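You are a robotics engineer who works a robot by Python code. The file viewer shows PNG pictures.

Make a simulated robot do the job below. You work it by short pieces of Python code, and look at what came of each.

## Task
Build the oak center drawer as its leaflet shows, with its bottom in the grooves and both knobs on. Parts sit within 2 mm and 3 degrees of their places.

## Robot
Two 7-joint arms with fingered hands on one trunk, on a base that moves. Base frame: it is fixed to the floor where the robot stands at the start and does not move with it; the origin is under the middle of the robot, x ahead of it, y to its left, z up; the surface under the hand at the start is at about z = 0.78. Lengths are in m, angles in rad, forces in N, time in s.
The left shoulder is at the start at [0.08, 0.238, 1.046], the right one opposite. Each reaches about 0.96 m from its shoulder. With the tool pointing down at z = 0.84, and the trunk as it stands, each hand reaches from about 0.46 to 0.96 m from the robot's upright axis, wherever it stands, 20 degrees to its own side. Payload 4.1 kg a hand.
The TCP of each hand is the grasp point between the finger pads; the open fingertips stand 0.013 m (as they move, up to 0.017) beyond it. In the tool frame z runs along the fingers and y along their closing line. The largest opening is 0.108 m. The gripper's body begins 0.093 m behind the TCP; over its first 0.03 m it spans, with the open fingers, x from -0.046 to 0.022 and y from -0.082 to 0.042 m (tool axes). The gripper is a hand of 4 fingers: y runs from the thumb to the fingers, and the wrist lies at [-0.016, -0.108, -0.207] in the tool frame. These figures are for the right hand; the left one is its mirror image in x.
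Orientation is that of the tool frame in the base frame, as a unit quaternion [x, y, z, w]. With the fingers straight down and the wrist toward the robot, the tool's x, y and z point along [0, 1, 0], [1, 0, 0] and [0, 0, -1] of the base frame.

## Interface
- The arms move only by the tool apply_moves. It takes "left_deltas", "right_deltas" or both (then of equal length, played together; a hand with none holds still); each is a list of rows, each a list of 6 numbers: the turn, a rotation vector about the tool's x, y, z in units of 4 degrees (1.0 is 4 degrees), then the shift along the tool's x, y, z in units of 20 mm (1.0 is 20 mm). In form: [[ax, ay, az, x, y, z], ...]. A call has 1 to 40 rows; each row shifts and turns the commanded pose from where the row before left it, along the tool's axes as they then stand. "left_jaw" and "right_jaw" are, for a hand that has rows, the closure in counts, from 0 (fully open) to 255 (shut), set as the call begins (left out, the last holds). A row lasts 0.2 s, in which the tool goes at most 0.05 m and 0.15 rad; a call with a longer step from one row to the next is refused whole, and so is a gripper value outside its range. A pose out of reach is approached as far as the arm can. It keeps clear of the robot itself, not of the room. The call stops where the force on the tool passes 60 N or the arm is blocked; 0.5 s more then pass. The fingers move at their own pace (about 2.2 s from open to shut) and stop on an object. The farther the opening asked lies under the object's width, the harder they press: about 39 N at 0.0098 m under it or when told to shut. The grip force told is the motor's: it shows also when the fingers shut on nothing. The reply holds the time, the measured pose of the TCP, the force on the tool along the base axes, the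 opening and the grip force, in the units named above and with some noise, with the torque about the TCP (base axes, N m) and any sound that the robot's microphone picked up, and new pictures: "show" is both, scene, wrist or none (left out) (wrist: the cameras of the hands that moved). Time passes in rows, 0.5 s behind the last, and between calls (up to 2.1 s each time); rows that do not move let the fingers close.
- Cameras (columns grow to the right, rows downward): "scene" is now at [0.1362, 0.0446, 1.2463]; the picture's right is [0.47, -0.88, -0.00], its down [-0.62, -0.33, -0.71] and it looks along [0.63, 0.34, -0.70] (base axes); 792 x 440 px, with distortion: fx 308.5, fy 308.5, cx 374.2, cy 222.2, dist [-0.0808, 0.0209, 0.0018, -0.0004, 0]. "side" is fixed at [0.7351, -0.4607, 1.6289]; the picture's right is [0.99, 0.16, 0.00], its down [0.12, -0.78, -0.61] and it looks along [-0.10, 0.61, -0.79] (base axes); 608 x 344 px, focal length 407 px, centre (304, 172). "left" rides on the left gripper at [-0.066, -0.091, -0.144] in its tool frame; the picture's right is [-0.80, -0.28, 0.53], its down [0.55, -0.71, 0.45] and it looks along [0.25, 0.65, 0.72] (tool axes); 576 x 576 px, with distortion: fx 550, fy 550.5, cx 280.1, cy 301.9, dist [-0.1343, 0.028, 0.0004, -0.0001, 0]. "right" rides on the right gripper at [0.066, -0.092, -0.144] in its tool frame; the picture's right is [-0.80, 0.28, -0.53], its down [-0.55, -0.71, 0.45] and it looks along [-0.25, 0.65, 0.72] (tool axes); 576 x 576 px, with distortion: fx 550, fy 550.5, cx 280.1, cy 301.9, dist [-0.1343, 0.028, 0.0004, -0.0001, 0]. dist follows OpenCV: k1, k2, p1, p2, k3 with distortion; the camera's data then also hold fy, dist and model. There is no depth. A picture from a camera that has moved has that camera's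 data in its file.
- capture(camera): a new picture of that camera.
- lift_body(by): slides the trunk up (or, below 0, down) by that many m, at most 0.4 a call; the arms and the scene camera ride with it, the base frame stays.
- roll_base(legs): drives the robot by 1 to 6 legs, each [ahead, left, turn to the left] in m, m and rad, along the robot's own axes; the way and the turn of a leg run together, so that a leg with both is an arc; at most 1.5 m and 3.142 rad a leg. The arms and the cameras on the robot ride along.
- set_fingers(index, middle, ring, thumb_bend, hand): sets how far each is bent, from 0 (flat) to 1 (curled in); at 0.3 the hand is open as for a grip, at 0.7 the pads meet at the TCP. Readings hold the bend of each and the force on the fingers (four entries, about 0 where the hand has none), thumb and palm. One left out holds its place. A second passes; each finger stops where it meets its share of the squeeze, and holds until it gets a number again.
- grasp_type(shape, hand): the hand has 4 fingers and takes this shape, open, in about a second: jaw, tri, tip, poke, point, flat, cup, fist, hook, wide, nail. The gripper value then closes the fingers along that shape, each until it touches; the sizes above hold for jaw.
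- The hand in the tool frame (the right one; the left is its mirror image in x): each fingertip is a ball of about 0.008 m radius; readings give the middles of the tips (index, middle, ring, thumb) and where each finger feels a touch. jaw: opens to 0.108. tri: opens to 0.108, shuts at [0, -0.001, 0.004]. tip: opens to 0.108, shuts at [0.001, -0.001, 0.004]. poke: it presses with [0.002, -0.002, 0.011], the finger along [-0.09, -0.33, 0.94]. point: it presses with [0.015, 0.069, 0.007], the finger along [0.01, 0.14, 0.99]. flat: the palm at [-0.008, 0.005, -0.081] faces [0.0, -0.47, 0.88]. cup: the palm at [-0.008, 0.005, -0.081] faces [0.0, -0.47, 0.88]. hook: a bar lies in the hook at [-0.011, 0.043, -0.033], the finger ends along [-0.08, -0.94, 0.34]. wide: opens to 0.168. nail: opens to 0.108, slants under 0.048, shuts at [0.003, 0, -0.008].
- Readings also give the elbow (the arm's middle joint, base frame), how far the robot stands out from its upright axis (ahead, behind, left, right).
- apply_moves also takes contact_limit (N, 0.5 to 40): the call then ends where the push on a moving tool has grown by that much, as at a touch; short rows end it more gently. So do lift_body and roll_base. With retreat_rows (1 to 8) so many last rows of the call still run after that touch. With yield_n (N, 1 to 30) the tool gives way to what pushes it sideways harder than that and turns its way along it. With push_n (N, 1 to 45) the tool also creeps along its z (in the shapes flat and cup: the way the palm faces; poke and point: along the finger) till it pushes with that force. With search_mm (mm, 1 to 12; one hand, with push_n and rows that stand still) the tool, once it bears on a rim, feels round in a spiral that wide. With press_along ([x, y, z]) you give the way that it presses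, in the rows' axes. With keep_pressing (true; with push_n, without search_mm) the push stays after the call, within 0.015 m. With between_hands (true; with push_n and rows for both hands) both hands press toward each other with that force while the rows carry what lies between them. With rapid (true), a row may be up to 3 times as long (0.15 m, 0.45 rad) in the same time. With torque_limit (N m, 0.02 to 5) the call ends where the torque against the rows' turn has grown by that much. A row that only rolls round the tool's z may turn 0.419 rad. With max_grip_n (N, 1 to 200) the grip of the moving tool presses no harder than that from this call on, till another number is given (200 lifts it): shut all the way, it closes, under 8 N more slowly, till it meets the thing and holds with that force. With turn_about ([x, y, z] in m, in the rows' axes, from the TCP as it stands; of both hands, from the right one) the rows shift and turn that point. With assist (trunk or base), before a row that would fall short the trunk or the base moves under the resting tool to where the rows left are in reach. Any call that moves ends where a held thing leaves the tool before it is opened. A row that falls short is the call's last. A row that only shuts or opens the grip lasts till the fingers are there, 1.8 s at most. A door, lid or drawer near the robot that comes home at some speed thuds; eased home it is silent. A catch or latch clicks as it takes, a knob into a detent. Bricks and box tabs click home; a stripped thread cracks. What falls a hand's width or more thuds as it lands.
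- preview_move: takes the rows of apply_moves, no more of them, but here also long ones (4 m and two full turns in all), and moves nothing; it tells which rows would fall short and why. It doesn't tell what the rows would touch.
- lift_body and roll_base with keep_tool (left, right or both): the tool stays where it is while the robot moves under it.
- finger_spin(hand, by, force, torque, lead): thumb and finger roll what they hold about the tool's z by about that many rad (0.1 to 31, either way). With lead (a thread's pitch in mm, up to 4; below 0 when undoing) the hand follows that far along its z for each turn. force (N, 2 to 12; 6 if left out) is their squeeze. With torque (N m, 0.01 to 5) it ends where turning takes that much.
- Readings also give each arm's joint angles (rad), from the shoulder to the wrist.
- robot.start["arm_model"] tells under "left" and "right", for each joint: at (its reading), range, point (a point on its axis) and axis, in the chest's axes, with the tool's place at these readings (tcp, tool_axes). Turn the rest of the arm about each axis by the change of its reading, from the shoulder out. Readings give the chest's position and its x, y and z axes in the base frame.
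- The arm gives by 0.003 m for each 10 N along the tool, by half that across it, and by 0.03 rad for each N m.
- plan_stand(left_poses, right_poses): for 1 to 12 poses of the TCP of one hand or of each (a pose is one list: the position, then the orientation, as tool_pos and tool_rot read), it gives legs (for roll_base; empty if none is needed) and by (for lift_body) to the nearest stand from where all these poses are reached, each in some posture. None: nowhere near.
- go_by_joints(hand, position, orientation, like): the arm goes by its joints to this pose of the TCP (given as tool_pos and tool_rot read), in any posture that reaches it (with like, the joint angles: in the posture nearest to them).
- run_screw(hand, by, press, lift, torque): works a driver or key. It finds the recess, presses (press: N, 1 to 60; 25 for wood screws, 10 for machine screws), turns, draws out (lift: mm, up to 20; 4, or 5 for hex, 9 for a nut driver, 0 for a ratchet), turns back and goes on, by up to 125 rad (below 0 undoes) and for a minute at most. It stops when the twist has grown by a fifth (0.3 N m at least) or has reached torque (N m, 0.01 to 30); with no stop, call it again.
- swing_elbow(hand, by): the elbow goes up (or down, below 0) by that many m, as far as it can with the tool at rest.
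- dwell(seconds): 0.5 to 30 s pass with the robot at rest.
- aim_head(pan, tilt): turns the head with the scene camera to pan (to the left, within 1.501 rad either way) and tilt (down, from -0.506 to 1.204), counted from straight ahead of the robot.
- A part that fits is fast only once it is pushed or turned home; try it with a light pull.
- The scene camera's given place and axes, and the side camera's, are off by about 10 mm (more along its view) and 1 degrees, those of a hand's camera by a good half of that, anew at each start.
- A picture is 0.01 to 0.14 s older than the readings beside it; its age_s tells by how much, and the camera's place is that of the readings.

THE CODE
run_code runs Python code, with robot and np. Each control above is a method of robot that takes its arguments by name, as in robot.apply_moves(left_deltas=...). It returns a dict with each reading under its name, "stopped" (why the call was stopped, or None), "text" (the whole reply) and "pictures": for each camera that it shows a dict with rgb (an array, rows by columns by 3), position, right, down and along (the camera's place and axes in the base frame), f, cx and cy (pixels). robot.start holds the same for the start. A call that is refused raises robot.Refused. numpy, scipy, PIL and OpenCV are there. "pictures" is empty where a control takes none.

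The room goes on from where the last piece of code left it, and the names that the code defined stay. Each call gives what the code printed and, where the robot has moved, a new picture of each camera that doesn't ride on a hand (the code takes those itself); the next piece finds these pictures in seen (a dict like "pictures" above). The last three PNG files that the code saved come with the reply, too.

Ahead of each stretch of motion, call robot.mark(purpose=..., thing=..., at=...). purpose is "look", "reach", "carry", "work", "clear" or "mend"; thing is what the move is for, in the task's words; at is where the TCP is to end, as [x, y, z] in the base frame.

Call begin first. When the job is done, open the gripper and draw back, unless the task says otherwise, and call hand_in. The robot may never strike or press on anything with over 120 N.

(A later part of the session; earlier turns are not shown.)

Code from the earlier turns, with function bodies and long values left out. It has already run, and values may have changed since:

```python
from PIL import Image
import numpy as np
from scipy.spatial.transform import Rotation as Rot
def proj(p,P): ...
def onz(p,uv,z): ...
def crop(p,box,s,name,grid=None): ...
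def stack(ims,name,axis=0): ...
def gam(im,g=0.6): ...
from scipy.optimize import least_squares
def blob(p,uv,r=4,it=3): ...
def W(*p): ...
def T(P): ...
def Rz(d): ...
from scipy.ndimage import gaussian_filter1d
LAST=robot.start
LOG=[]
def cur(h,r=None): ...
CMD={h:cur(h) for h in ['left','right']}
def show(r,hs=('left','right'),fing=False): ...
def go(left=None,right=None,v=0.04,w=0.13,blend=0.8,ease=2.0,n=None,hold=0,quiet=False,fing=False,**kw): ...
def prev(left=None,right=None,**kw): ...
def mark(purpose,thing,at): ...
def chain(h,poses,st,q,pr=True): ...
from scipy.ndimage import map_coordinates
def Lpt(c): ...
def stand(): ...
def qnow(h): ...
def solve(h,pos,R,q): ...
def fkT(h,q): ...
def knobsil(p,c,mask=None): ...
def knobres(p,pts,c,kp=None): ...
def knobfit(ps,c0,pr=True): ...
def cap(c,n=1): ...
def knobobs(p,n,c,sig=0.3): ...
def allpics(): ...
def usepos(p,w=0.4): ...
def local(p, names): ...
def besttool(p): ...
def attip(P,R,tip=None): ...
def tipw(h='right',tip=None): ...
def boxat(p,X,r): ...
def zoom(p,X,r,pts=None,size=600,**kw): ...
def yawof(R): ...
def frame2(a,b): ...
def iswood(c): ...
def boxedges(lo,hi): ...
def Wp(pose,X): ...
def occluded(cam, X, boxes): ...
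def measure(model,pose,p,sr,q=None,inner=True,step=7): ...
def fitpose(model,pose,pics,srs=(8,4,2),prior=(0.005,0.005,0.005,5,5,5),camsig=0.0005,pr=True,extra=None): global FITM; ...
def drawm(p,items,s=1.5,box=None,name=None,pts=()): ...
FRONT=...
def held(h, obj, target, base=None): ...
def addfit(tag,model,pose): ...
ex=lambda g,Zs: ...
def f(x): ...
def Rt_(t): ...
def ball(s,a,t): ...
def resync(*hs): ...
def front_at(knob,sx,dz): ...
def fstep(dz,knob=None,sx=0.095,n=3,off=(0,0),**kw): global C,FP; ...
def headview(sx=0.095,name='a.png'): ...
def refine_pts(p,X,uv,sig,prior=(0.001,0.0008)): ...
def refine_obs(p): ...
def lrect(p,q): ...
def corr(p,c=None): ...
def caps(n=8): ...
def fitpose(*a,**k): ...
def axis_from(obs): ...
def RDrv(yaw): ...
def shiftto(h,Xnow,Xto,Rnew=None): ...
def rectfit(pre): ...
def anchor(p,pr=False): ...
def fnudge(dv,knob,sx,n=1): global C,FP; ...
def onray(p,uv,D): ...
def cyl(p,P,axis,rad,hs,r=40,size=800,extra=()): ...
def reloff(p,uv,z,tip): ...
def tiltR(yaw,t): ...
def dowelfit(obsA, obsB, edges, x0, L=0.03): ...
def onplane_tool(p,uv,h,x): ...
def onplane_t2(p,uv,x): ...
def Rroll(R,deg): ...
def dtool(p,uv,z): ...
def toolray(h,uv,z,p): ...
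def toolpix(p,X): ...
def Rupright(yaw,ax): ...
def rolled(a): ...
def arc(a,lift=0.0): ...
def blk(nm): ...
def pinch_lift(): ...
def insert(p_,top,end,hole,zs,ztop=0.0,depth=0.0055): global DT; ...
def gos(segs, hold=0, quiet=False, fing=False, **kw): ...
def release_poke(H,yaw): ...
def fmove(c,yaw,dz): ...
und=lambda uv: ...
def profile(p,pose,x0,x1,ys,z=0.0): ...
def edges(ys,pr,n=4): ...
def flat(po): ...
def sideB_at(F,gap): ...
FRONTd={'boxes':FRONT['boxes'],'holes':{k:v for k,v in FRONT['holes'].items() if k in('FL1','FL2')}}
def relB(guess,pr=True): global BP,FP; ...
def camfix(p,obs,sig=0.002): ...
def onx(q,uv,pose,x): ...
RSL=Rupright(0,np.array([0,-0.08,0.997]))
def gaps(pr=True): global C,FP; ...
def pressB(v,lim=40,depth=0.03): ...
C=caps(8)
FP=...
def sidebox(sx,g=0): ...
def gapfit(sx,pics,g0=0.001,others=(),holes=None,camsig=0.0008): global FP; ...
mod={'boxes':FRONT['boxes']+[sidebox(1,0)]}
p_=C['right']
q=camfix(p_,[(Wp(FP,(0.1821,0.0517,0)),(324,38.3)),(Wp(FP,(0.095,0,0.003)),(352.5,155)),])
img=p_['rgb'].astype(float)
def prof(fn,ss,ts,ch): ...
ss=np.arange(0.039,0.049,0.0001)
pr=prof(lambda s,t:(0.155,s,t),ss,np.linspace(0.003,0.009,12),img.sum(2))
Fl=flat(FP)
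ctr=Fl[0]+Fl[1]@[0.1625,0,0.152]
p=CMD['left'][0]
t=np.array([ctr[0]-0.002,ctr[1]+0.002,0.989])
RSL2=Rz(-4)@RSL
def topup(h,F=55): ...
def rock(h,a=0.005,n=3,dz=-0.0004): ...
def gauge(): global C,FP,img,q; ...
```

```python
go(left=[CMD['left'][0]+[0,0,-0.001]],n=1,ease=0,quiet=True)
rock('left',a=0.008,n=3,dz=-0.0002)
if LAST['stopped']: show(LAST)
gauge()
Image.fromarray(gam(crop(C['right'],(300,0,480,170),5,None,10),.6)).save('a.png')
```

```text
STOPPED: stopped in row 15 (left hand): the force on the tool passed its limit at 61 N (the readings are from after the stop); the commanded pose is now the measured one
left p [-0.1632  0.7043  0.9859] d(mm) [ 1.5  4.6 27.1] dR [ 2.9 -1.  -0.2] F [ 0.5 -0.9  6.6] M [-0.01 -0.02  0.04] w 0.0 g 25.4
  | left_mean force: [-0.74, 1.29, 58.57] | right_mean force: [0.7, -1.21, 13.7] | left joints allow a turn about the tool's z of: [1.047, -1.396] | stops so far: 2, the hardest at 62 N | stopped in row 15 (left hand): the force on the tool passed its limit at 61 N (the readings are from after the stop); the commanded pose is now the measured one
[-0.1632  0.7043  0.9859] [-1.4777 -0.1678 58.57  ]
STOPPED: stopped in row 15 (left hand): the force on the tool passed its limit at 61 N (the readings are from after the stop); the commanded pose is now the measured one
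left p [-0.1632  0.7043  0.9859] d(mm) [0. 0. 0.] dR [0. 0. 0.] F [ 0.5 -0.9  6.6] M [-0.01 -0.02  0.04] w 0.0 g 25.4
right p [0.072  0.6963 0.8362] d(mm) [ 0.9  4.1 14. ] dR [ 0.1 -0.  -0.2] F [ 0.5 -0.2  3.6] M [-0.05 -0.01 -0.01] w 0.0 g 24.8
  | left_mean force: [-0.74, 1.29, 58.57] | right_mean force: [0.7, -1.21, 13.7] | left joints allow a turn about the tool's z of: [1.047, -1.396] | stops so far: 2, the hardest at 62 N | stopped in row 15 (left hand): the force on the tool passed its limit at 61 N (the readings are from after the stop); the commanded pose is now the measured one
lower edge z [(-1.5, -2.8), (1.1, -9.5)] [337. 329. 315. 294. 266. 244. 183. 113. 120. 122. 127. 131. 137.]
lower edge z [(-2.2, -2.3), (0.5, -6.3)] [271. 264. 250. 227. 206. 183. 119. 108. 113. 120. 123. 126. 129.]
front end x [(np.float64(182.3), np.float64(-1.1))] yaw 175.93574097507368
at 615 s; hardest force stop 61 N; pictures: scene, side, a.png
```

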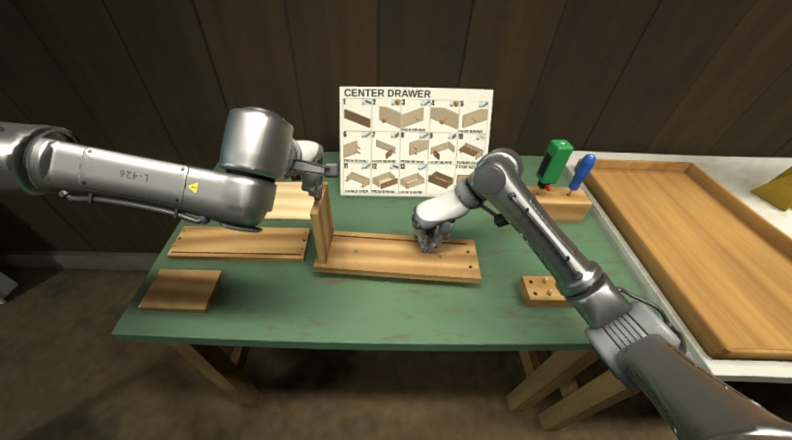

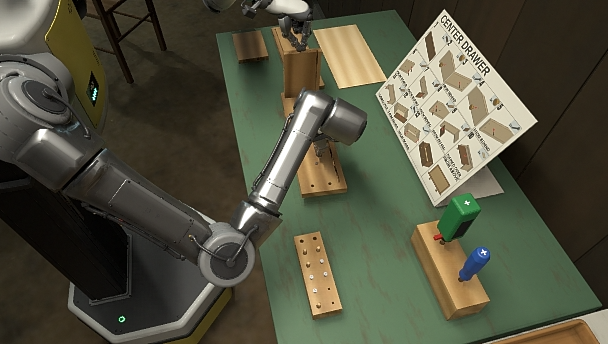

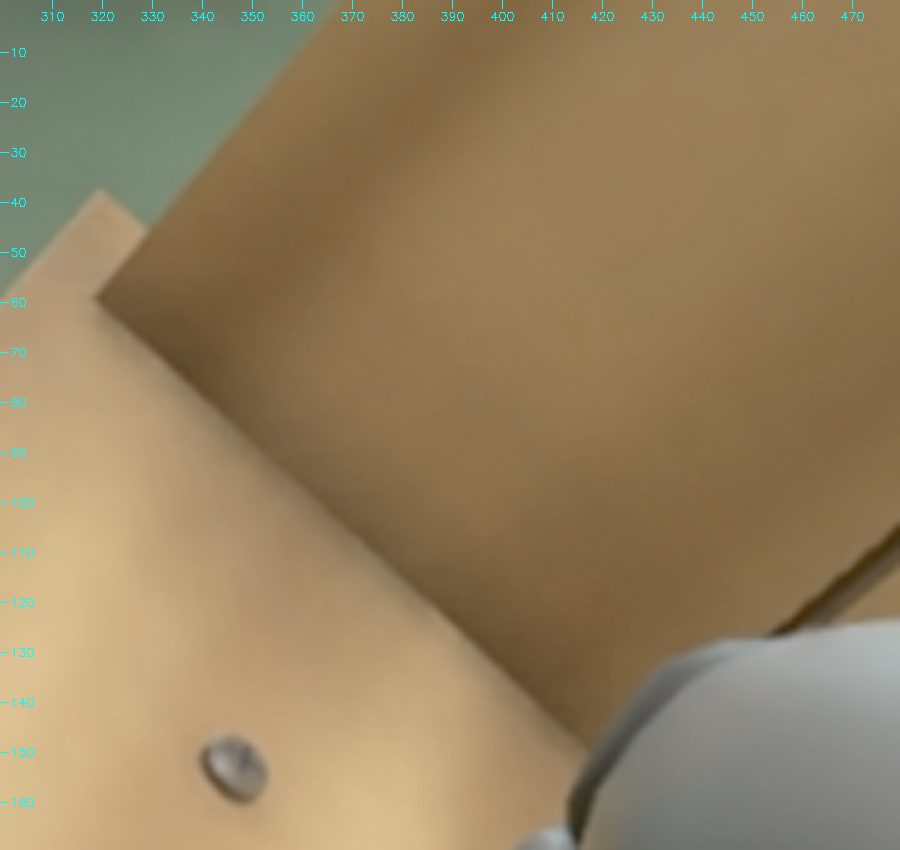

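```python
C=caps(10)
g=gapfit(1,list(C.values()))
X=Wp(FP,(0.155,-0.045,0)); b=boxat(C['left'],X,25)
Image.fromarray(gam(crop(C['left'],b,16,None,10),.6)).save('a.png')
q=camfix(C['right'],[(Wp(FP,(0.1821,0.0517,0)),(319.7,37.2)),(Wp(FP,(0.095,0,0.003)),(347.7,152.3)),])
img=C['right']['rgb'].astype(float); ss=np.arange(-0.005,0.008,0.0001)
for y0,y1 in ((0.034,0.042),(0.01,0.03),(-0.01,0.01),(-0.03,-0.015)):
    pr=prof(lambda s,t:(0.155,t,s),ss,np.linspace(y0,y1,12),img.sum(2)); print('lower edge z',[(float(a),float(b)) for a,b in edges(ss,gaussian_filter1d(pr,3),2)])
s2=np.arange(0.176,0.189,0.0001); pr=prof(lambda s,t:(s,t,0),s2,np.linspace(0.0462,0.0495,8),img[...,0]-img[...,1]); print('front end x',edges(s2,gaussian_filter1d(pr,4),1))
pr=prof(lambda s,t:(s,t,0),s2,np.linspace(0.0462,0.0495,8),img.sum(2)); print('front end x (lum)',edges(s2,gaussian_filter1d(pr,4),1))
```

```text
gap 0.38 +- 0.64 mm pose [0.0023 0.6867 0.824 ] yaw 175.88 roll 1.02 pitch -0.09 [('left', 123, 107), ('right', 10, 2), ('scene', 114, 39), ('side', 28, 9)]
camfix [-0.53 -0.75  0.41] [-1.7  0.5  1.4 -0.5]
lower edge z [(-0.8, -2.7), (1.6, -9.2)]
lower edge z [(-0.9, -2.4), (1.5, -6.0)]
lower edge z [(-0.9, -2.0), (1.5, -5.5)]
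lower edge z [(-1.3, -2.3), (1.6, -9.6)]
front end x [(np.float64(183.6), np.float64(-1.0))]
front end x (lum) [(np.float64(183.2), np.float64(-3.0))]
at 615 s; pictures: a.png
```

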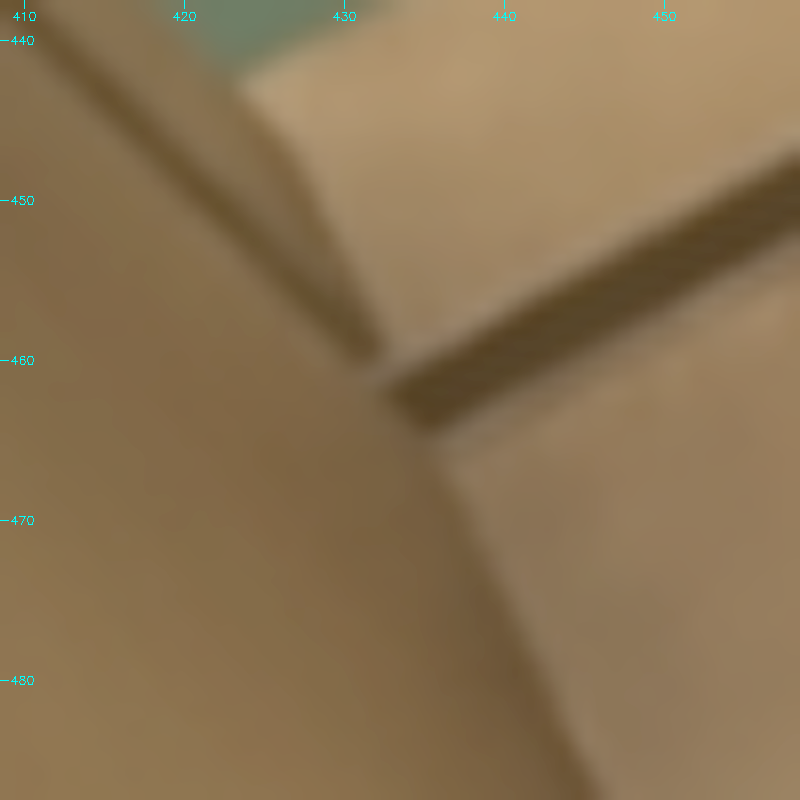

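```python
def st_(p,box,s=10):
    im=crop(p,box,s,None,10).astype(float); return np.clip((im-20)*1.7,0,255).astype(np.uint8)
stack([st_(p_,(312,30,402,120)),st_(C['right'],(307,29,397,119))],'a.png',1)
```

```text
at 615 s; pictures: a.png
```

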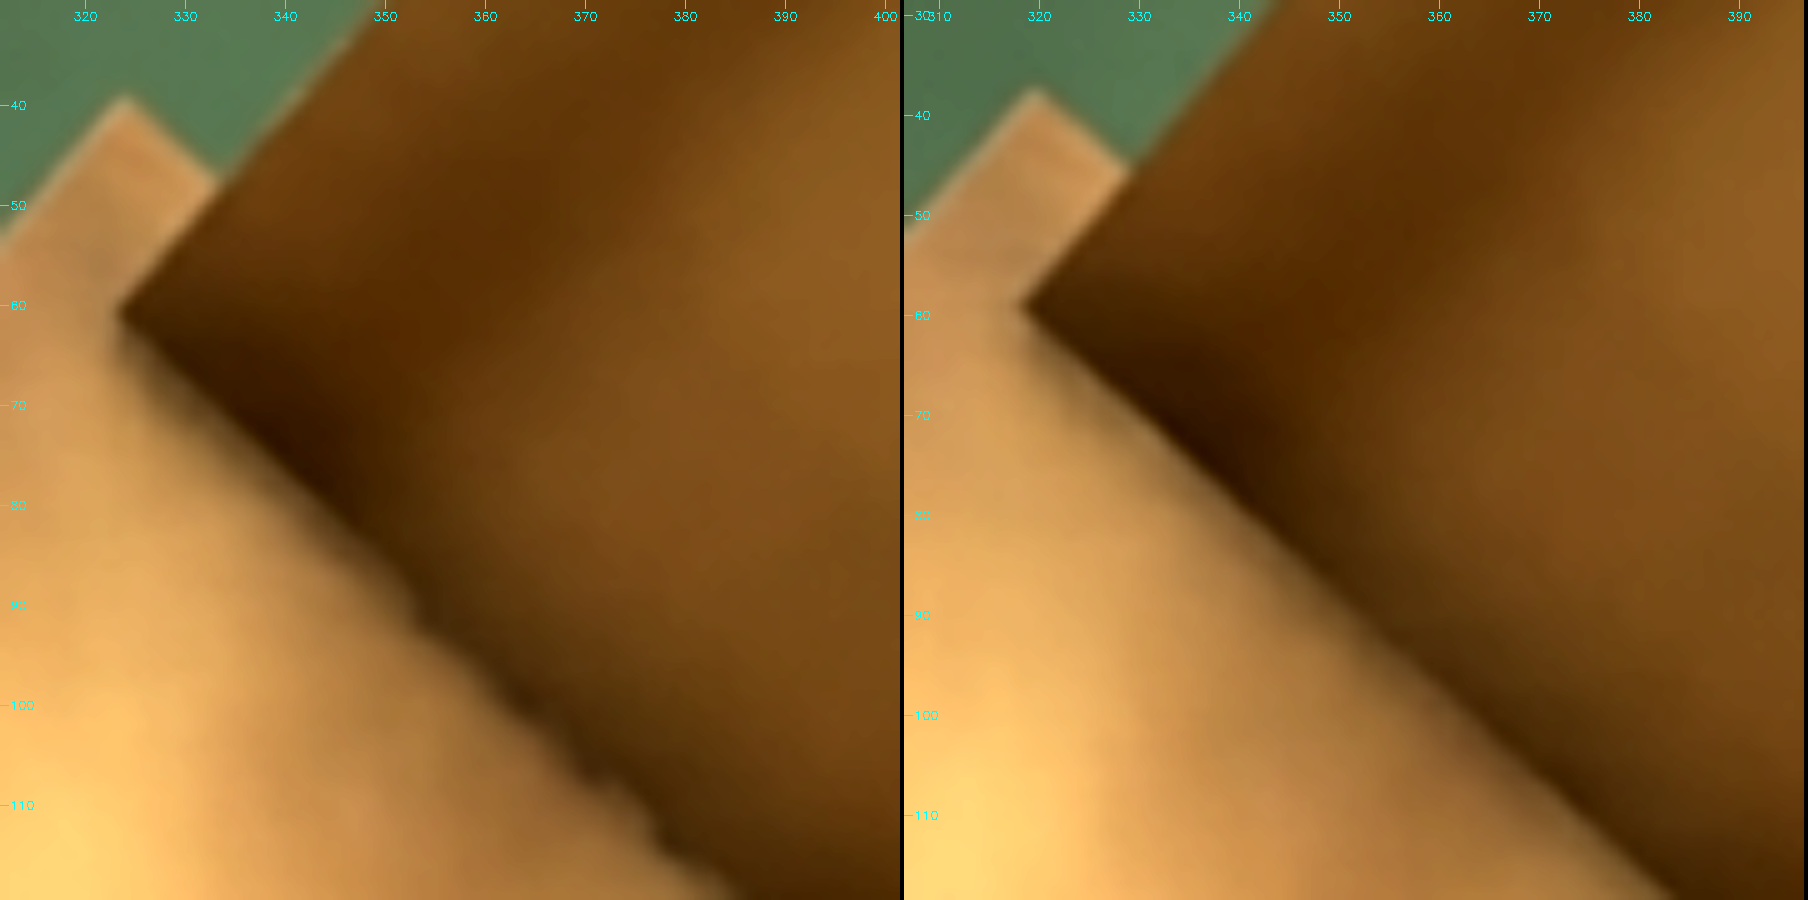

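```python
Fl=flat(FP); yF=np.degrees(np.arctan2(Fl[1][1,0],Fl[1][0,0]))-180
top=lambda y,sx=1:Fl[0]+Fl[1]@[sx*0.1625,y,0.1512]
THL=np.array([-0.002,-0.0065,0.0105]); THR=np.array([0.002,-0.0065,0.0105]); ax20=np.array([0,-0.3,0.954])
RL2=Rupright(yF,ax20); RR2=Rupright(90+yF,ax20)
tl=attip(top(0.033),RL2,THL); tr=attip(top(-0.033),RR2,THR); print(tl[0],tr[0])
CMD['left']=cur('left'); CMD['right']=cur('right')
pl=CMD['left'][0]; pr_=CMD['right'][0]
wl=[pl+[0,0,0.006],(tl[0]+[0,0,0.008],RL2)]; wr=[pr_+[0,0,0.05],(np.array([-0.02,0.73,1.01]),RR2),(tr[0]+[0.02,0,0.022],RR2),(tr[0]+[0,0,0.008],RR2)]
prev(left=wl,right=wr)
chain('right',[('now',)+CMD['right'],('top',)+tr],stand(),qnow('right')); chain('left',[('now',)+CMD['left'],('top',)+tl],stand(),qnow('left'))
```

```text
[-0.1639  0.6687  0.9875] [-0.1603  0.7335  0.9875]
11 rows: every row is in reach
left fingertips at the last pose, as now bent (base frame): [[0.554, 0.415, 0.989], [0.523, 0.416, 1.052], [0.514, 0.433, 1.059], [0.545, 0.412, 0.99]]
right fingertips at the last pose, as now bent (base frame): [[0.603, 0.442, 0.991], [0.622, 0.42, 1.05], [0.641, 0.421, 1.057], [0.607, 0.433, 0.99]]
  now          [ 0.65  0.56 -0.48  1.81  1.3  -1.52 -0.66] err 0.0000 0.0000 elbow [0.35 0.43 0.94]
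  top          [ 1.06  0.41 -0.72  1.67  1.41 -1.12 -0.32] err 0.0000 0.0000 elbow [0.26 0.54 1.04]
  now          [ 1.37  1.04 -1.48  2.31  0.64 -1.33  1.69] err 0.0000 0.0000 elbow [-0.52  0.49  1.21]
  top          [ 1.1   0.98 -1.31  2.45  0.32 -1.58  1.64] err 0.0002 0.0002 elbow [-0.53  0.48  1.12]
at 615 s; pictures: scene, side
```

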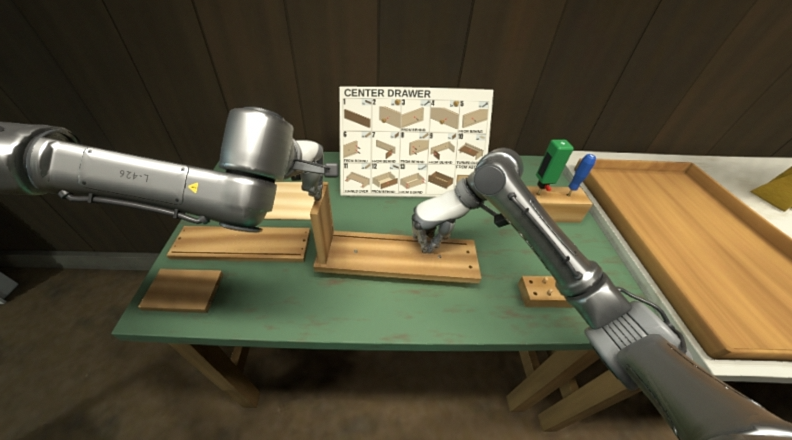

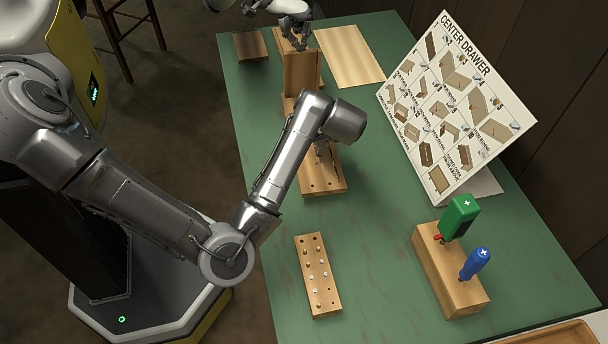

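```python
mark('work','right side',tr[0])
r=gos([dict(left=wl,right=wr,v=0.035),dict(left=[tl[0]+[0,0,0.004]],right=[tr[0]+[0,0,0.004]],n=3,ease=1)],hold=1,fing=True)
C=caps(4); g=gapfit(1,list(C.values()))
Fl=flat(FP); print('L tip-top',(tipw('left',THL)-top(0.033))*1000,'R',(tipw('right',THR)-top(-0.033))*1000)
stack([zoom(C['left'],W(top(0.033)),100,[W(top(0.033)),W(top(-0.033))],size=600),zoom(C['right'],W(top(-0.033)),100,[W(top(0.033)),W(top(-0.033))],size=600),zoom(C['scene'],W(top(0)),50,[W(top(0.033)),W(top(-0.033))],size=600)],'a.png',1)
```

```text
left p [-0.1657  0.6676  0.9887] d(mm) [-1.8 -1.1 -2.8] dR [-0.2  0.2 -0. ] F [-0.6 -0.3  1.3] M [-0.02 -0.04  0.  ] w 0.0 g 25.6
   ff [0.1, 0.0, 0.0, 0.0, 0.0, 0.1] tips [[-0.002, 0.0059, 0.0051], [0.0092, -0.0032, -0.0629], [0.0281, -0.0046, -0.0705], [-0.0018, -0.0023, 0.0021]] bend [0.68, 1.0, 1.0, 0.73]
right p [-0.1619  0.7309  0.9908] d(mm) [-1.6 -2.6 -0.7] dR [ 0.1 -0.1 -0.1] F [ 0.1  0.2 -0.6] M [0.03 0.02 0.01] w 0.0 g 24.9
   ff [0.1, 0.0, 0.0, 0.0, 0.0, 0.0] tips [[0.0013, 0.0045, 0.0053], [-0.0085, -0.0027, -0.0598], [-0.0266, -0.0059, -0.0683], [0.0014, -0.0049, 0.0028]] bend [0.67, 0.99, 1.0, 0.7]
  | left joints allow a turn about the tool's z of: [1.571, -1.047] | right joints allow a turn about the tool's z of: [1.222, -2.793] | stops so far: 2, the hardest at 62 N
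gap 0.59 +- 0.45 mm pose [0.0024 0.6864 0.8239] yaw 175.91 roll 0.55 pitch -0.07 [('left', 127, 111), ('right', 55, 55), ('scene', 103, 25), ('side', 33, 7)]
L tip-top [-1.8595 -0.72    1.2401] R [-1.5691 -2.2236  3.3344]
at 623 s; pictures: scene, side, a.png
```

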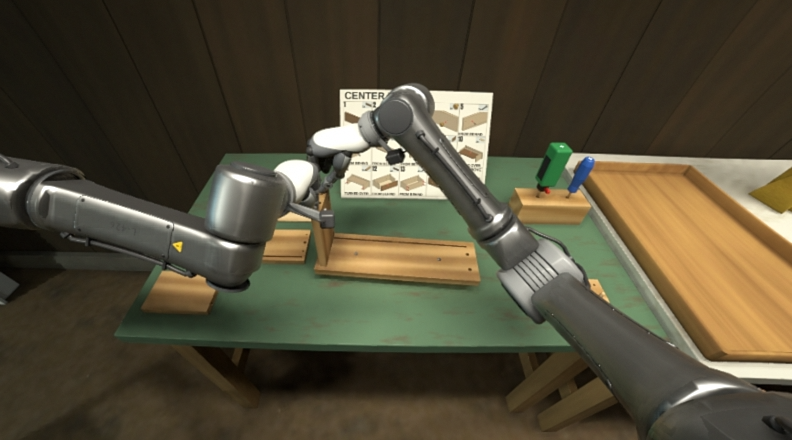

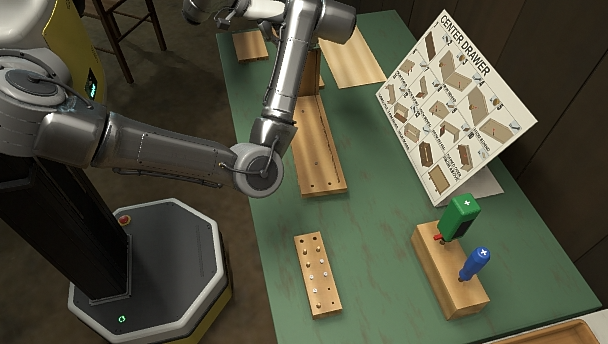

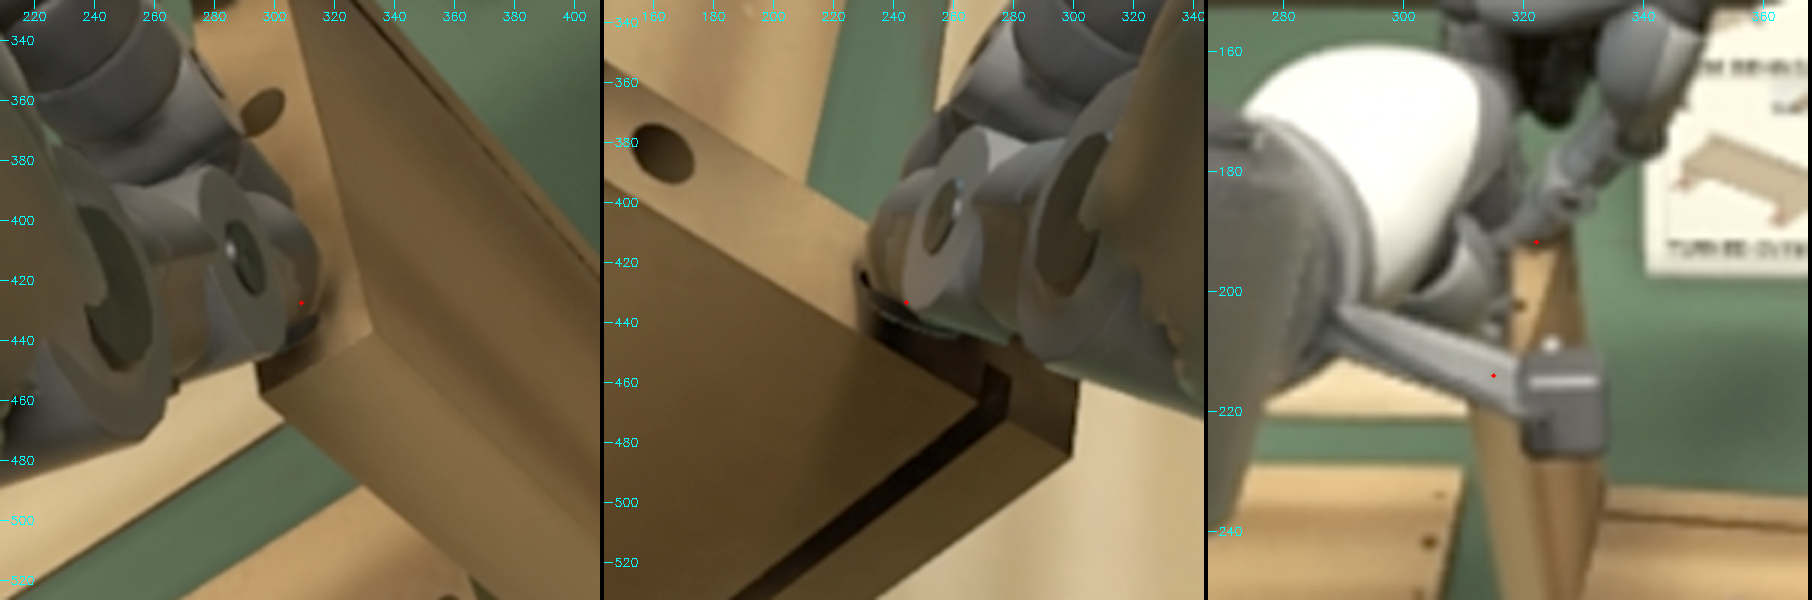

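```python
Cb=C; FPb=FP
pl=CMD['left'][0].copy(); pr_=CMD['right'][0].copy()
r=gos([dict(left=[pl+[0.001,0,-0.001]],right=[pr_+[0.001,0.001,-0.003]],n=2,ease=0),dict(left=[pl+[0.0025,0,-0.0135]],right=[pr_+[0.0025,0.001,-0.0145]],n=6,ease=1)],hold=2,fing=True)
print(T(r['left_mean force']),T(r['right_mean force']))
C=caps(2); g=gapfit(1,list(C.values()))
stack([gam(C['right']['rgb'],.6),gam(C['left']['rgb'],.6)],'b.png',1)
```

```text
left p [-0.1648  0.6641  0.9853] d(mm) [-3.4 -4.6  7.3] dR [ 0.3 -0.1 -0.1] F [-6.4 -3.8 23.6] M [-0.07 -0.07 -0.02] w 0.0 g 24.8
   ff [0.0, 0.0, 0.1, 0.0, 0.0, 0.1] tips [[-0.0009, 0.0066, 0.0056], [0.0092, -0.0032, -0.0629], [0.0281, -0.0046, -0.0705], [-0.0029, -0.0013, 0.001]] bend [0.66, 1.0, 1.0, 0.73]
right p [-0.1589  0.7318  0.9836] d(mm) [-1.1 -2.8  6.6] dR [ 0.4  0.4 -0.1] F [-1.6  1.9 15.2] M [-0.09  0.06 -0.02] w 0.0 g 25.1
   ff [0.1, 0.0, 0.0, 0.0, 0.0, 0.1] tips [[0.0007, 0.009, 0.0063], [-0.0085, -0.0027, -0.0598], [-0.0271, -0.0061, -0.0701], [0.0029, 0.0014, 0.0008]] bend [0.64, 0.99, 1.0, 0.7]
  | left_mean force: [-6.2, 4.59, 23.45] | right_mean force: [1.21, 2.1, 17.64] | left joints allow a turn about the tool's z of: [1.571, -1.047] | right joints allow a turn about the tool's z of: [1.222, -2.793] | stops so far: 2, the hardest at 62 N
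[-6.6721 -3.8718 23.45  ] [-1.4481  1.9435 17.64  ]
gap -0.45 +- 0.50 mm pose [0.0028 0.6923 0.8271] yaw 178.72 roll 1.28 pitch -1.02 [('left', 97, 80), ('right', 53, 53), ('scene', 96, 24), ('side', 30, 6)]
at 630 s; pictures: scene, side, b.png
```

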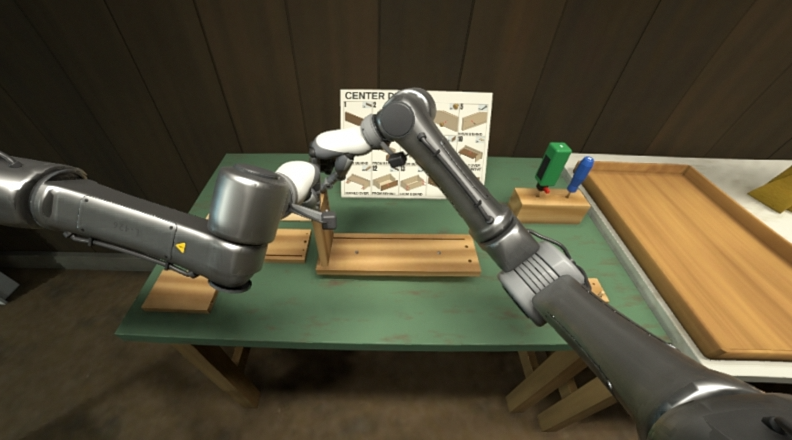

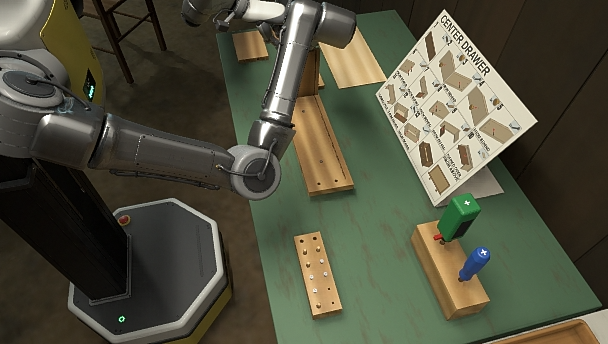

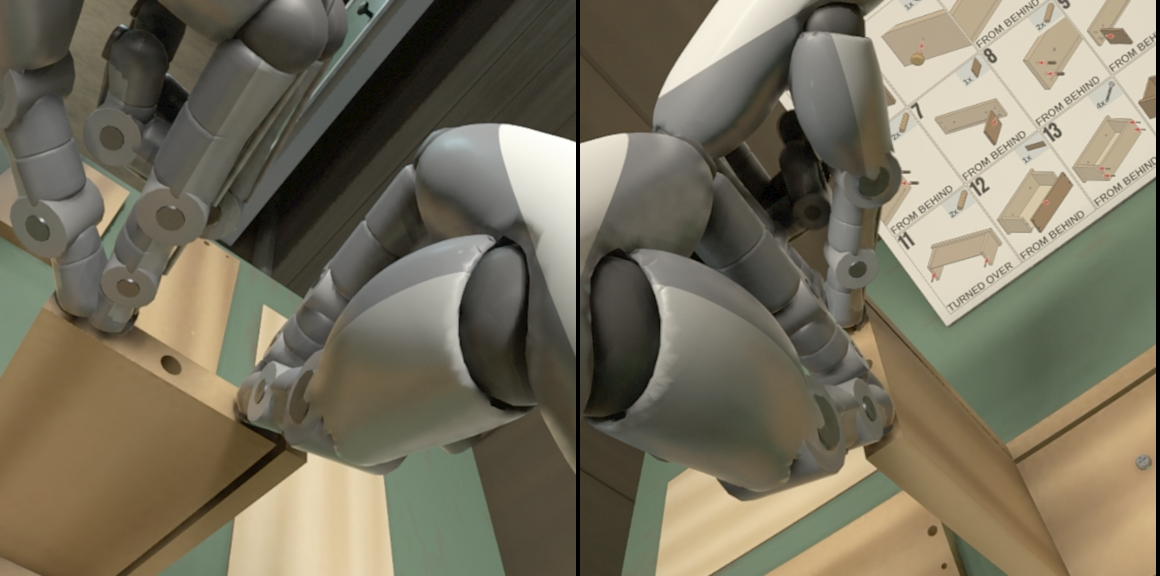

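```python
pl=CMD['left'][0].copy(); pr_=CMD['right'][0].copy()
r=go(left=[pl+[0.002,-0.001,-0.0085]],right=[pr_+[0.006,0.0005,-0.011]],n=6,ease=1,hold=2,fing=True)
print(T(r['left_mean force']),T(r['right_mean force']))
C=caps(2); FP=(FP[0],FP[1]); FP=fitpose(FRONTd,FP,[C['scene'],C['side']],(12,6,2),pr=False,prior=(0.01,0.01,0.005,3,3,5)); g=gapfit(1,list(C.values()))
stack([gam(C['right']['rgb'],.6),gam(C['left']['rgb'],.6)],'b.png',1)
```

```text
left p [-0.1618  0.6639  0.9795] d(mm) [-2.4 -3.8 10. ] dR [0.7 0.3 0. ] F [-6.3 -2.5 28.3] M [ 0.07  0.09 -0.02] w 0.0 g 24.7
   ff [0.0, 0.1, 0.0, 0.0, 0.1, 0.1] tips [[-0.0007, 0.0084, 0.0052], [0.0092, -0.0032, -0.0629], [0.0281, -0.0046, -0.0705], [-0.0023, 0.0007, 0.0]] bend [0.65, 1.0, 1.0, 0.74]
right p [-0.1563  0.7288  0.9771] d(mm) [-4.5 -6.2 11.1] dR [0.5 1.2 0.1] F [-8.   0.7 24.3] M [-0.13  0.26 -0.09] w 0.0 g 23.7
   ff [0.0, 0.1, 0.0, 0.0, 0.1, 0.0] tips [[0.0001, 0.0141, 0.0071], [-0.0095, -0.0025, -0.062], [-0.0274, -0.0046, -0.0691], [0.0037, 0.0072, -0.0007]] bend [0.6, 1.0, 1.0, 0.7]
  | left_mean force: [-3.89, 3.65, 28.67] | right_mean force: [-1.4, 8.26, 24.46] | left joints allow a turn about the tool's z of: [1.571, -1.047] | right joints allow a turn about the tool's z of: [1.222, -2.793] | stops so far: 2, the hardest at 62 N
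[-4.8932 -2.1239 28.67  ] [-8.1381  1.9899 24.46  ]
gap 0.13 +- 0.76 mm pose [0.0026 0.6898 0.8316] yaw 177.78 roll 0.11 pitch -3.47 [('left', 75, 57), ('right', 20, 20), ('scene', 96, 19), ('side', 37, 5)]
at 634 s; pictures: scene, side, b.png
```

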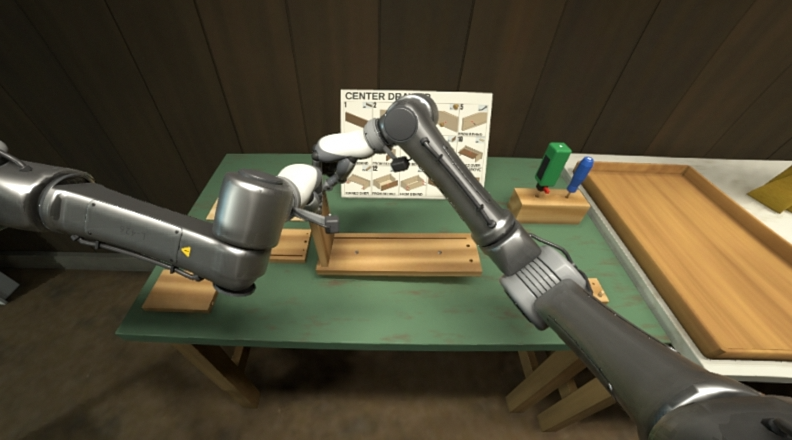

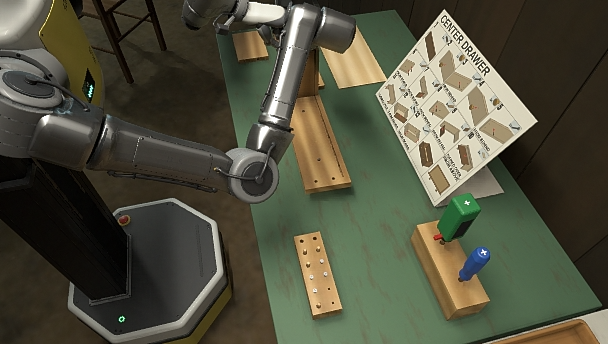

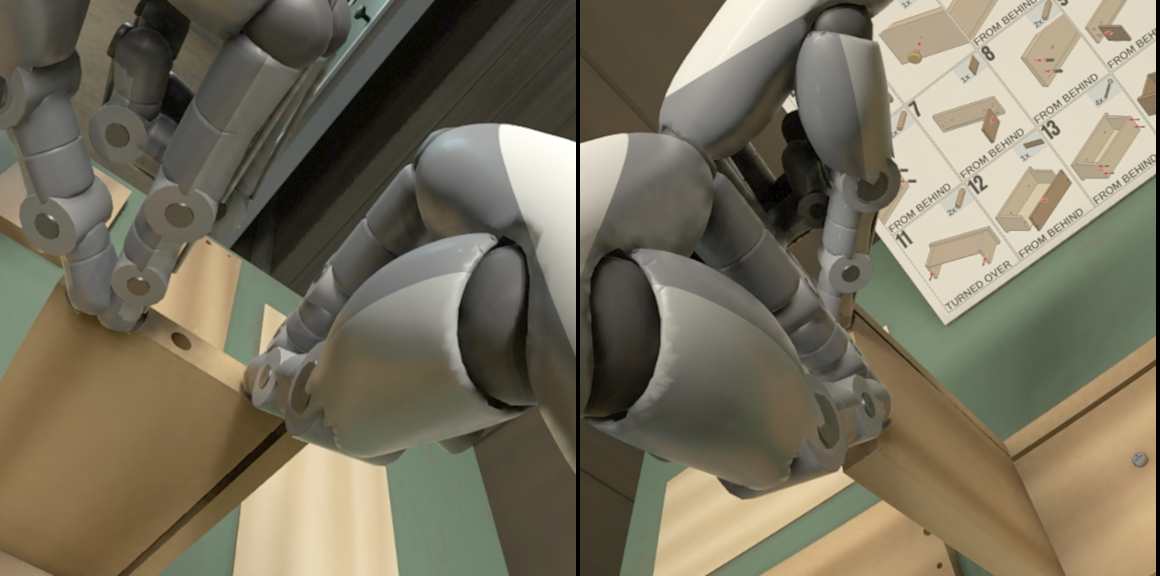

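```python
import inspect
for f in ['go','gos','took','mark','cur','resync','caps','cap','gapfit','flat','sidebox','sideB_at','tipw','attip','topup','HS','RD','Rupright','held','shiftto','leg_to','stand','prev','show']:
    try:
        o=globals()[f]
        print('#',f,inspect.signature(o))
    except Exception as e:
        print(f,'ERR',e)
print(cur('left'));print(cur('right'))
print(FP)
print(LAST['text'][:1500] if isinstance(LAST,dict) and 'text' in LAST else type(LAST))
```

```text
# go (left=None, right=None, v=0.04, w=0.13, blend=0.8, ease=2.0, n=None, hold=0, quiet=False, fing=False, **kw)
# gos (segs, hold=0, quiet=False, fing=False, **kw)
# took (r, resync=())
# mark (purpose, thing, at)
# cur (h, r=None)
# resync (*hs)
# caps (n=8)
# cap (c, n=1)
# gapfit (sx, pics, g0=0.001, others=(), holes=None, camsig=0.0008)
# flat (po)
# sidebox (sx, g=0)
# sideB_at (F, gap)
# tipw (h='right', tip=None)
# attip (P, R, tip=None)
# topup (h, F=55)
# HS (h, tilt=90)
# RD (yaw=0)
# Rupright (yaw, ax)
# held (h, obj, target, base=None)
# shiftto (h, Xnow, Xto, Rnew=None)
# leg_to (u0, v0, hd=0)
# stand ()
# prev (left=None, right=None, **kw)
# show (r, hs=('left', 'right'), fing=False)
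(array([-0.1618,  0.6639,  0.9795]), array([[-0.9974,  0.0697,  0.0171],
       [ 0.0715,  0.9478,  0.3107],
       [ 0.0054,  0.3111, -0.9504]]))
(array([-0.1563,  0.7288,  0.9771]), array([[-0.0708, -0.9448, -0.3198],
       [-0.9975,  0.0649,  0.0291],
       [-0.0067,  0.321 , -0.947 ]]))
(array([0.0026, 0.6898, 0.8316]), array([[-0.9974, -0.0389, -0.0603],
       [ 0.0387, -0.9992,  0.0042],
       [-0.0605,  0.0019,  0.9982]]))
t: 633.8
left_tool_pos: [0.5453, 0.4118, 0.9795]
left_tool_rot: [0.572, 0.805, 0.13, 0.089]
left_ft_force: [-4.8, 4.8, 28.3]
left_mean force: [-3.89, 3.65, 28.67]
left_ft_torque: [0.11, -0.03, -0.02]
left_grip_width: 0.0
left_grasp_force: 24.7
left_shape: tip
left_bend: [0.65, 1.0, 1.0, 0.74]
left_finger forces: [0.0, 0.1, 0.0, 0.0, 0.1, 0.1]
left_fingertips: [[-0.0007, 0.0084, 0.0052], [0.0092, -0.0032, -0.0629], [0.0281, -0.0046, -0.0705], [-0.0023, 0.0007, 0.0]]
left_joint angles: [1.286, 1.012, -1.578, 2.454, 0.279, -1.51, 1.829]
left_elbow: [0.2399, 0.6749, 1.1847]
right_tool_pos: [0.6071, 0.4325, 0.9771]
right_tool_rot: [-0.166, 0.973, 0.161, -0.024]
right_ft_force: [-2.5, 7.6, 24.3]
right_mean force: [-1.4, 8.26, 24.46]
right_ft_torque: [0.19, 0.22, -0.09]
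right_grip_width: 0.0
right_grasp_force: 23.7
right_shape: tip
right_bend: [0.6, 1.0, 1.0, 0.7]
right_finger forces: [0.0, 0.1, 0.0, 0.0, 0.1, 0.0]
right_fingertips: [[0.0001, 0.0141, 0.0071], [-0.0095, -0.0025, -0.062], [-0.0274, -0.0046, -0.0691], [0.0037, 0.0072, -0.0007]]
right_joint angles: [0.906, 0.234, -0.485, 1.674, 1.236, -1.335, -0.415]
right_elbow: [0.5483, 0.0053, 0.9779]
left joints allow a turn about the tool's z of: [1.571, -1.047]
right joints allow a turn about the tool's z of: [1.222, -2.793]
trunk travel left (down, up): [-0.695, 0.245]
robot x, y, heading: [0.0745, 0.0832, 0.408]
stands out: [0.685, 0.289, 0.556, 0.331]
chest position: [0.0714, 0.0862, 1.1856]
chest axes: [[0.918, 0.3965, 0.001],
at 634 s; pictures: none, as the robot has not moved
```

```python
print(CMD['left'][0],CMD['right'][0])
pl_,pr_=CMD['left'][0].copy(),CMD['right'][0].copy()
mark('mend','right side',pl_+[-0.0035,0.001,0.025])
r=go(left=[pl_+[0,0,0.009],pl_+[-0.0025,0.001,0.019],pl_+[-0.0035,0.001,0.025]],right=[pr_+[-0.001,0,0.010],pr_+[-0.006,0,0.021],pr_+[-0.0075,0,0.030]],n=12,ease=1,hold=2,fing=True)
C=caps(6)
FP=flat(FP); FP=(FP[0]+[0.002,0,0],FP[1])
FP=fitpose({'boxes':FRONT['boxes']+[sidebox(1,0.0005)],'holes':FRONTd['holes']},FP,list(C.values()),(10,6,3),pr=True,camsig=0.0005)
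g=gapfit(1,list(C.values()))
stack([gam(C['left']['rgb']),gam(C['right']['rgb'])],'a.png',1)
```

```text
[-0.1594  0.6677  0.9695] [-0.1518  0.735   0.966 ]
left p [-0.1637  0.6666  0.9905] d(mm) [-0.8 -2.1 -4. ] dR [-0.3  0.4 -0.2] F [0.3 0.2 0.4] M [0.02 0.02 0.05] w 0.0 g 24.6
   ff [0.1, 0.0, 0.1, 0.0, 0.0, 0.0] tips [[-0.0008, 0.0068, 0.0051], [0.0092, -0.0032, -0.0629], [0.0281, -0.0046, -0.0705], [-0.0021, -0.0016, 0.0021]] bend [0.67, 1.0, 1.0, 0.73]
right p [-0.1603  0.7326  0.9949] d(mm) [-1.1 -2.4 -1.1] dR [ 0.3 -0.  -0.1] F [-0.2 -0.2  0.5] M [ 0.    0.   -0.02] w 0.0 g 25.4
   ff [0.0, 0.0, 0.0, 0.0, 0.0, 0.1] tips [[0.0009, 0.0079, 0.0052], [-0.0091, -0.0023, -0.0594], [-0.0276, -0.0047, -0.0679], [0.0015, -0.002, 0.0017]] bend [0.64, 0.99, 1.0, 0.7]
  | left_mean force: [-0.21, 0.29, 0.0] | right_mean force: [0.01, 0.33, 0.06] | left joints allow a turn about the tool's z of: [1.571, -1.047] | right joints allow a turn about the tool's z of: [1.396, -2.793] | stops so far: 2, the hardest at 62 N
fit [0.0038 0.6818 0.8302] rot [ -0.82   2.63 174.68] sd [0.48 0.54 0.56] [0.12 0.1  0.17]
    left 60 edge mad 0.45 holes  cam [-0.7  0.6  0.2]
    right 23 edge mad 0.94 holes  cam [0.1 0.4 0. ]
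    scene 40 edge mad 0.44 holes  cam [ 0.2 -0.1 -0.1]
    side 16 edge mad 0.82 holes  cam [-0.  -0.2  0. ]
gap 0.95 +- 1.24 mm pose [0.0023 0.681  0.8299] yaw 173.70 roll 2.69 pitch -0.76 [('left', 58, 53), ('right', 36, 36), ('scene', 39, 18), ('side', 17, 7)]
at 643 s; pictures: scene, side, a.png
```

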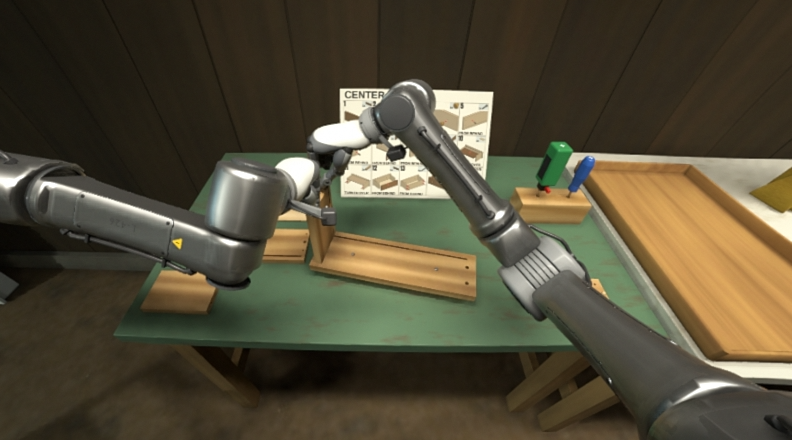

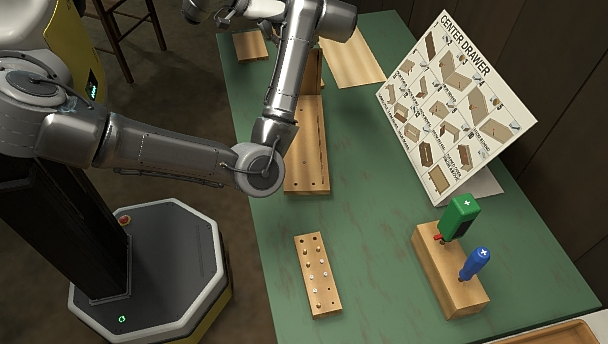

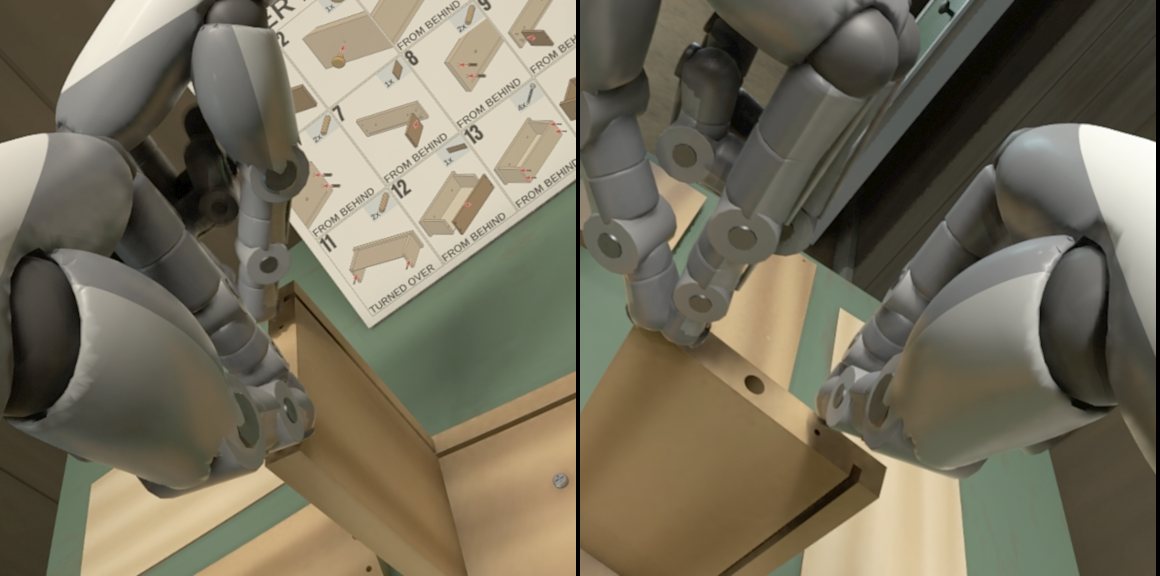

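```python
MB={'boxes':FRONT['boxes']+[sidebox(1,0.0005)],'holes':FRONTd['holes']}
drawm(C['scene'],[(MB,FP)],s=4,box=(280,160,520,330),name='a.png')
drawm(C['side'],[(MB,FP)],s=4,box=(240,30,380,220),name='b.png');
```

```text
at 643 s; pictures: a.png, b.png
```

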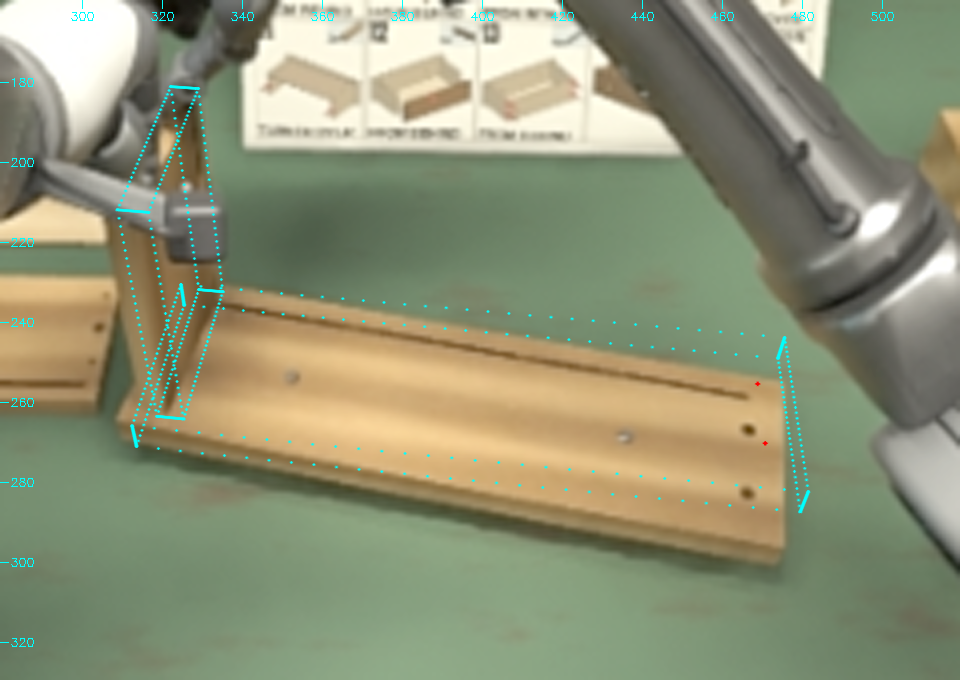

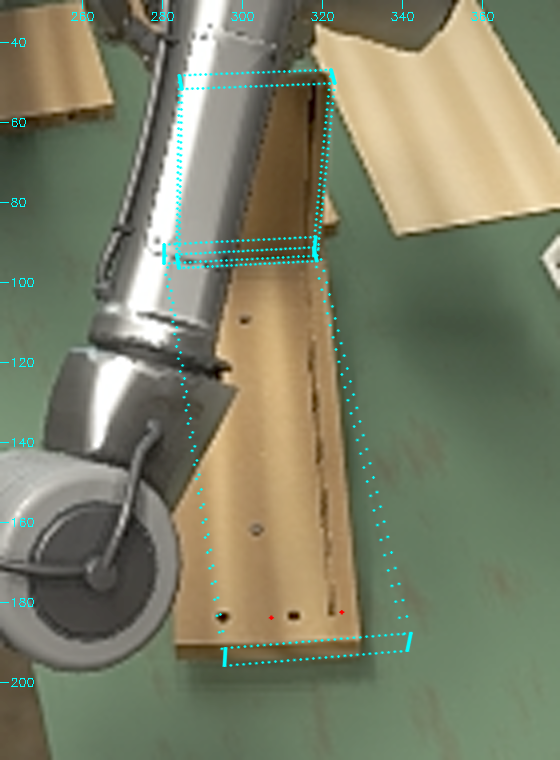

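```python
def init_from_holes(p,uv1,uv2):
    a=T(onz(corr(p),blob(p,uv1,3),0.8243)[0]); b=T(onz(corr(p),blob(p,uv2,3),0.8243)[0]); return a,b
a,b=init_from_holes(C['scene'],(466,283),(466.5,267)); a2,b2=init_from_holes(C['side'],(295,183.5),(312.5,183.5)); print(a,b,a2,b2)
s1=T(onz(corr(C['scene']),(352.5,254),0.826)[0]); s2=T(onz(corr(C['scene']),(435.5,268.7),0.826)[0]); print(s1,s2)
m=(a+b)/2; d=s1-m; yw=np.degrees(np.arctan2(d[1],d[0])); print(yw)
FP=(np.r_[(m+Rz(yw)@[0.1625,0,0])[:2],0.8243],Rz(yw))
FP=fitpose(MB,FP,list(C.values()),(5,3,2),pr=True,camsig=0.0005)
g=gapfit(1,list(C.values()))
stack([drawm(C['left'],[(MB,FP)],s=1.5),drawm(C['right'],[(MB,FP)],s=1.5)],'a.png',1)
drawm(C['scene'],[(MB,FP)],s=4,box=(280,160,520,330),name='b.png');
```

```text
[0.1484 0.6149 0.8243] [0.1572 0.6569 0.8243] [0.1479 0.6148 0.8243] [0.1573 0.6572 0.8243]
[-0.0991  0.6881  0.826 ] [0.0861 0.6503 0.826 ]
168.2898637439877
fit [-0.0063  0.6703  0.8239] rot [ -0.02   1.07 168.05] sd [0.28 0.29 0.34] [0.06 0.06 0.07]
    left 101 edge mad 0.12 holes  cam [-0.1 -0.6  0.2]
    right 58 edge mad 0.07 holes  cam [ 0.1 -0.  -0. ]
    scene 103 edge mad 0.11 holes [[-0.1, -0.3], [-0.1, -0.2]] cam [-0.1  0.  -0. ]
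    side 41 edge mad 0.12 holes [[0.3, -0.0], [0.1, -0.0]] cam [ 0.1  0.1 -0. ]
gap 0.67 +- 0.44 mm pose [-0.0063  0.6702  0.8241] yaw 168.04 roll 0.69 pitch -0.08 [('left', 101, 86), ('right', 57, 57), ('scene', 103, 24), ('side', 41, 7)]
at 643 s; pictures: a.png, b.png
```

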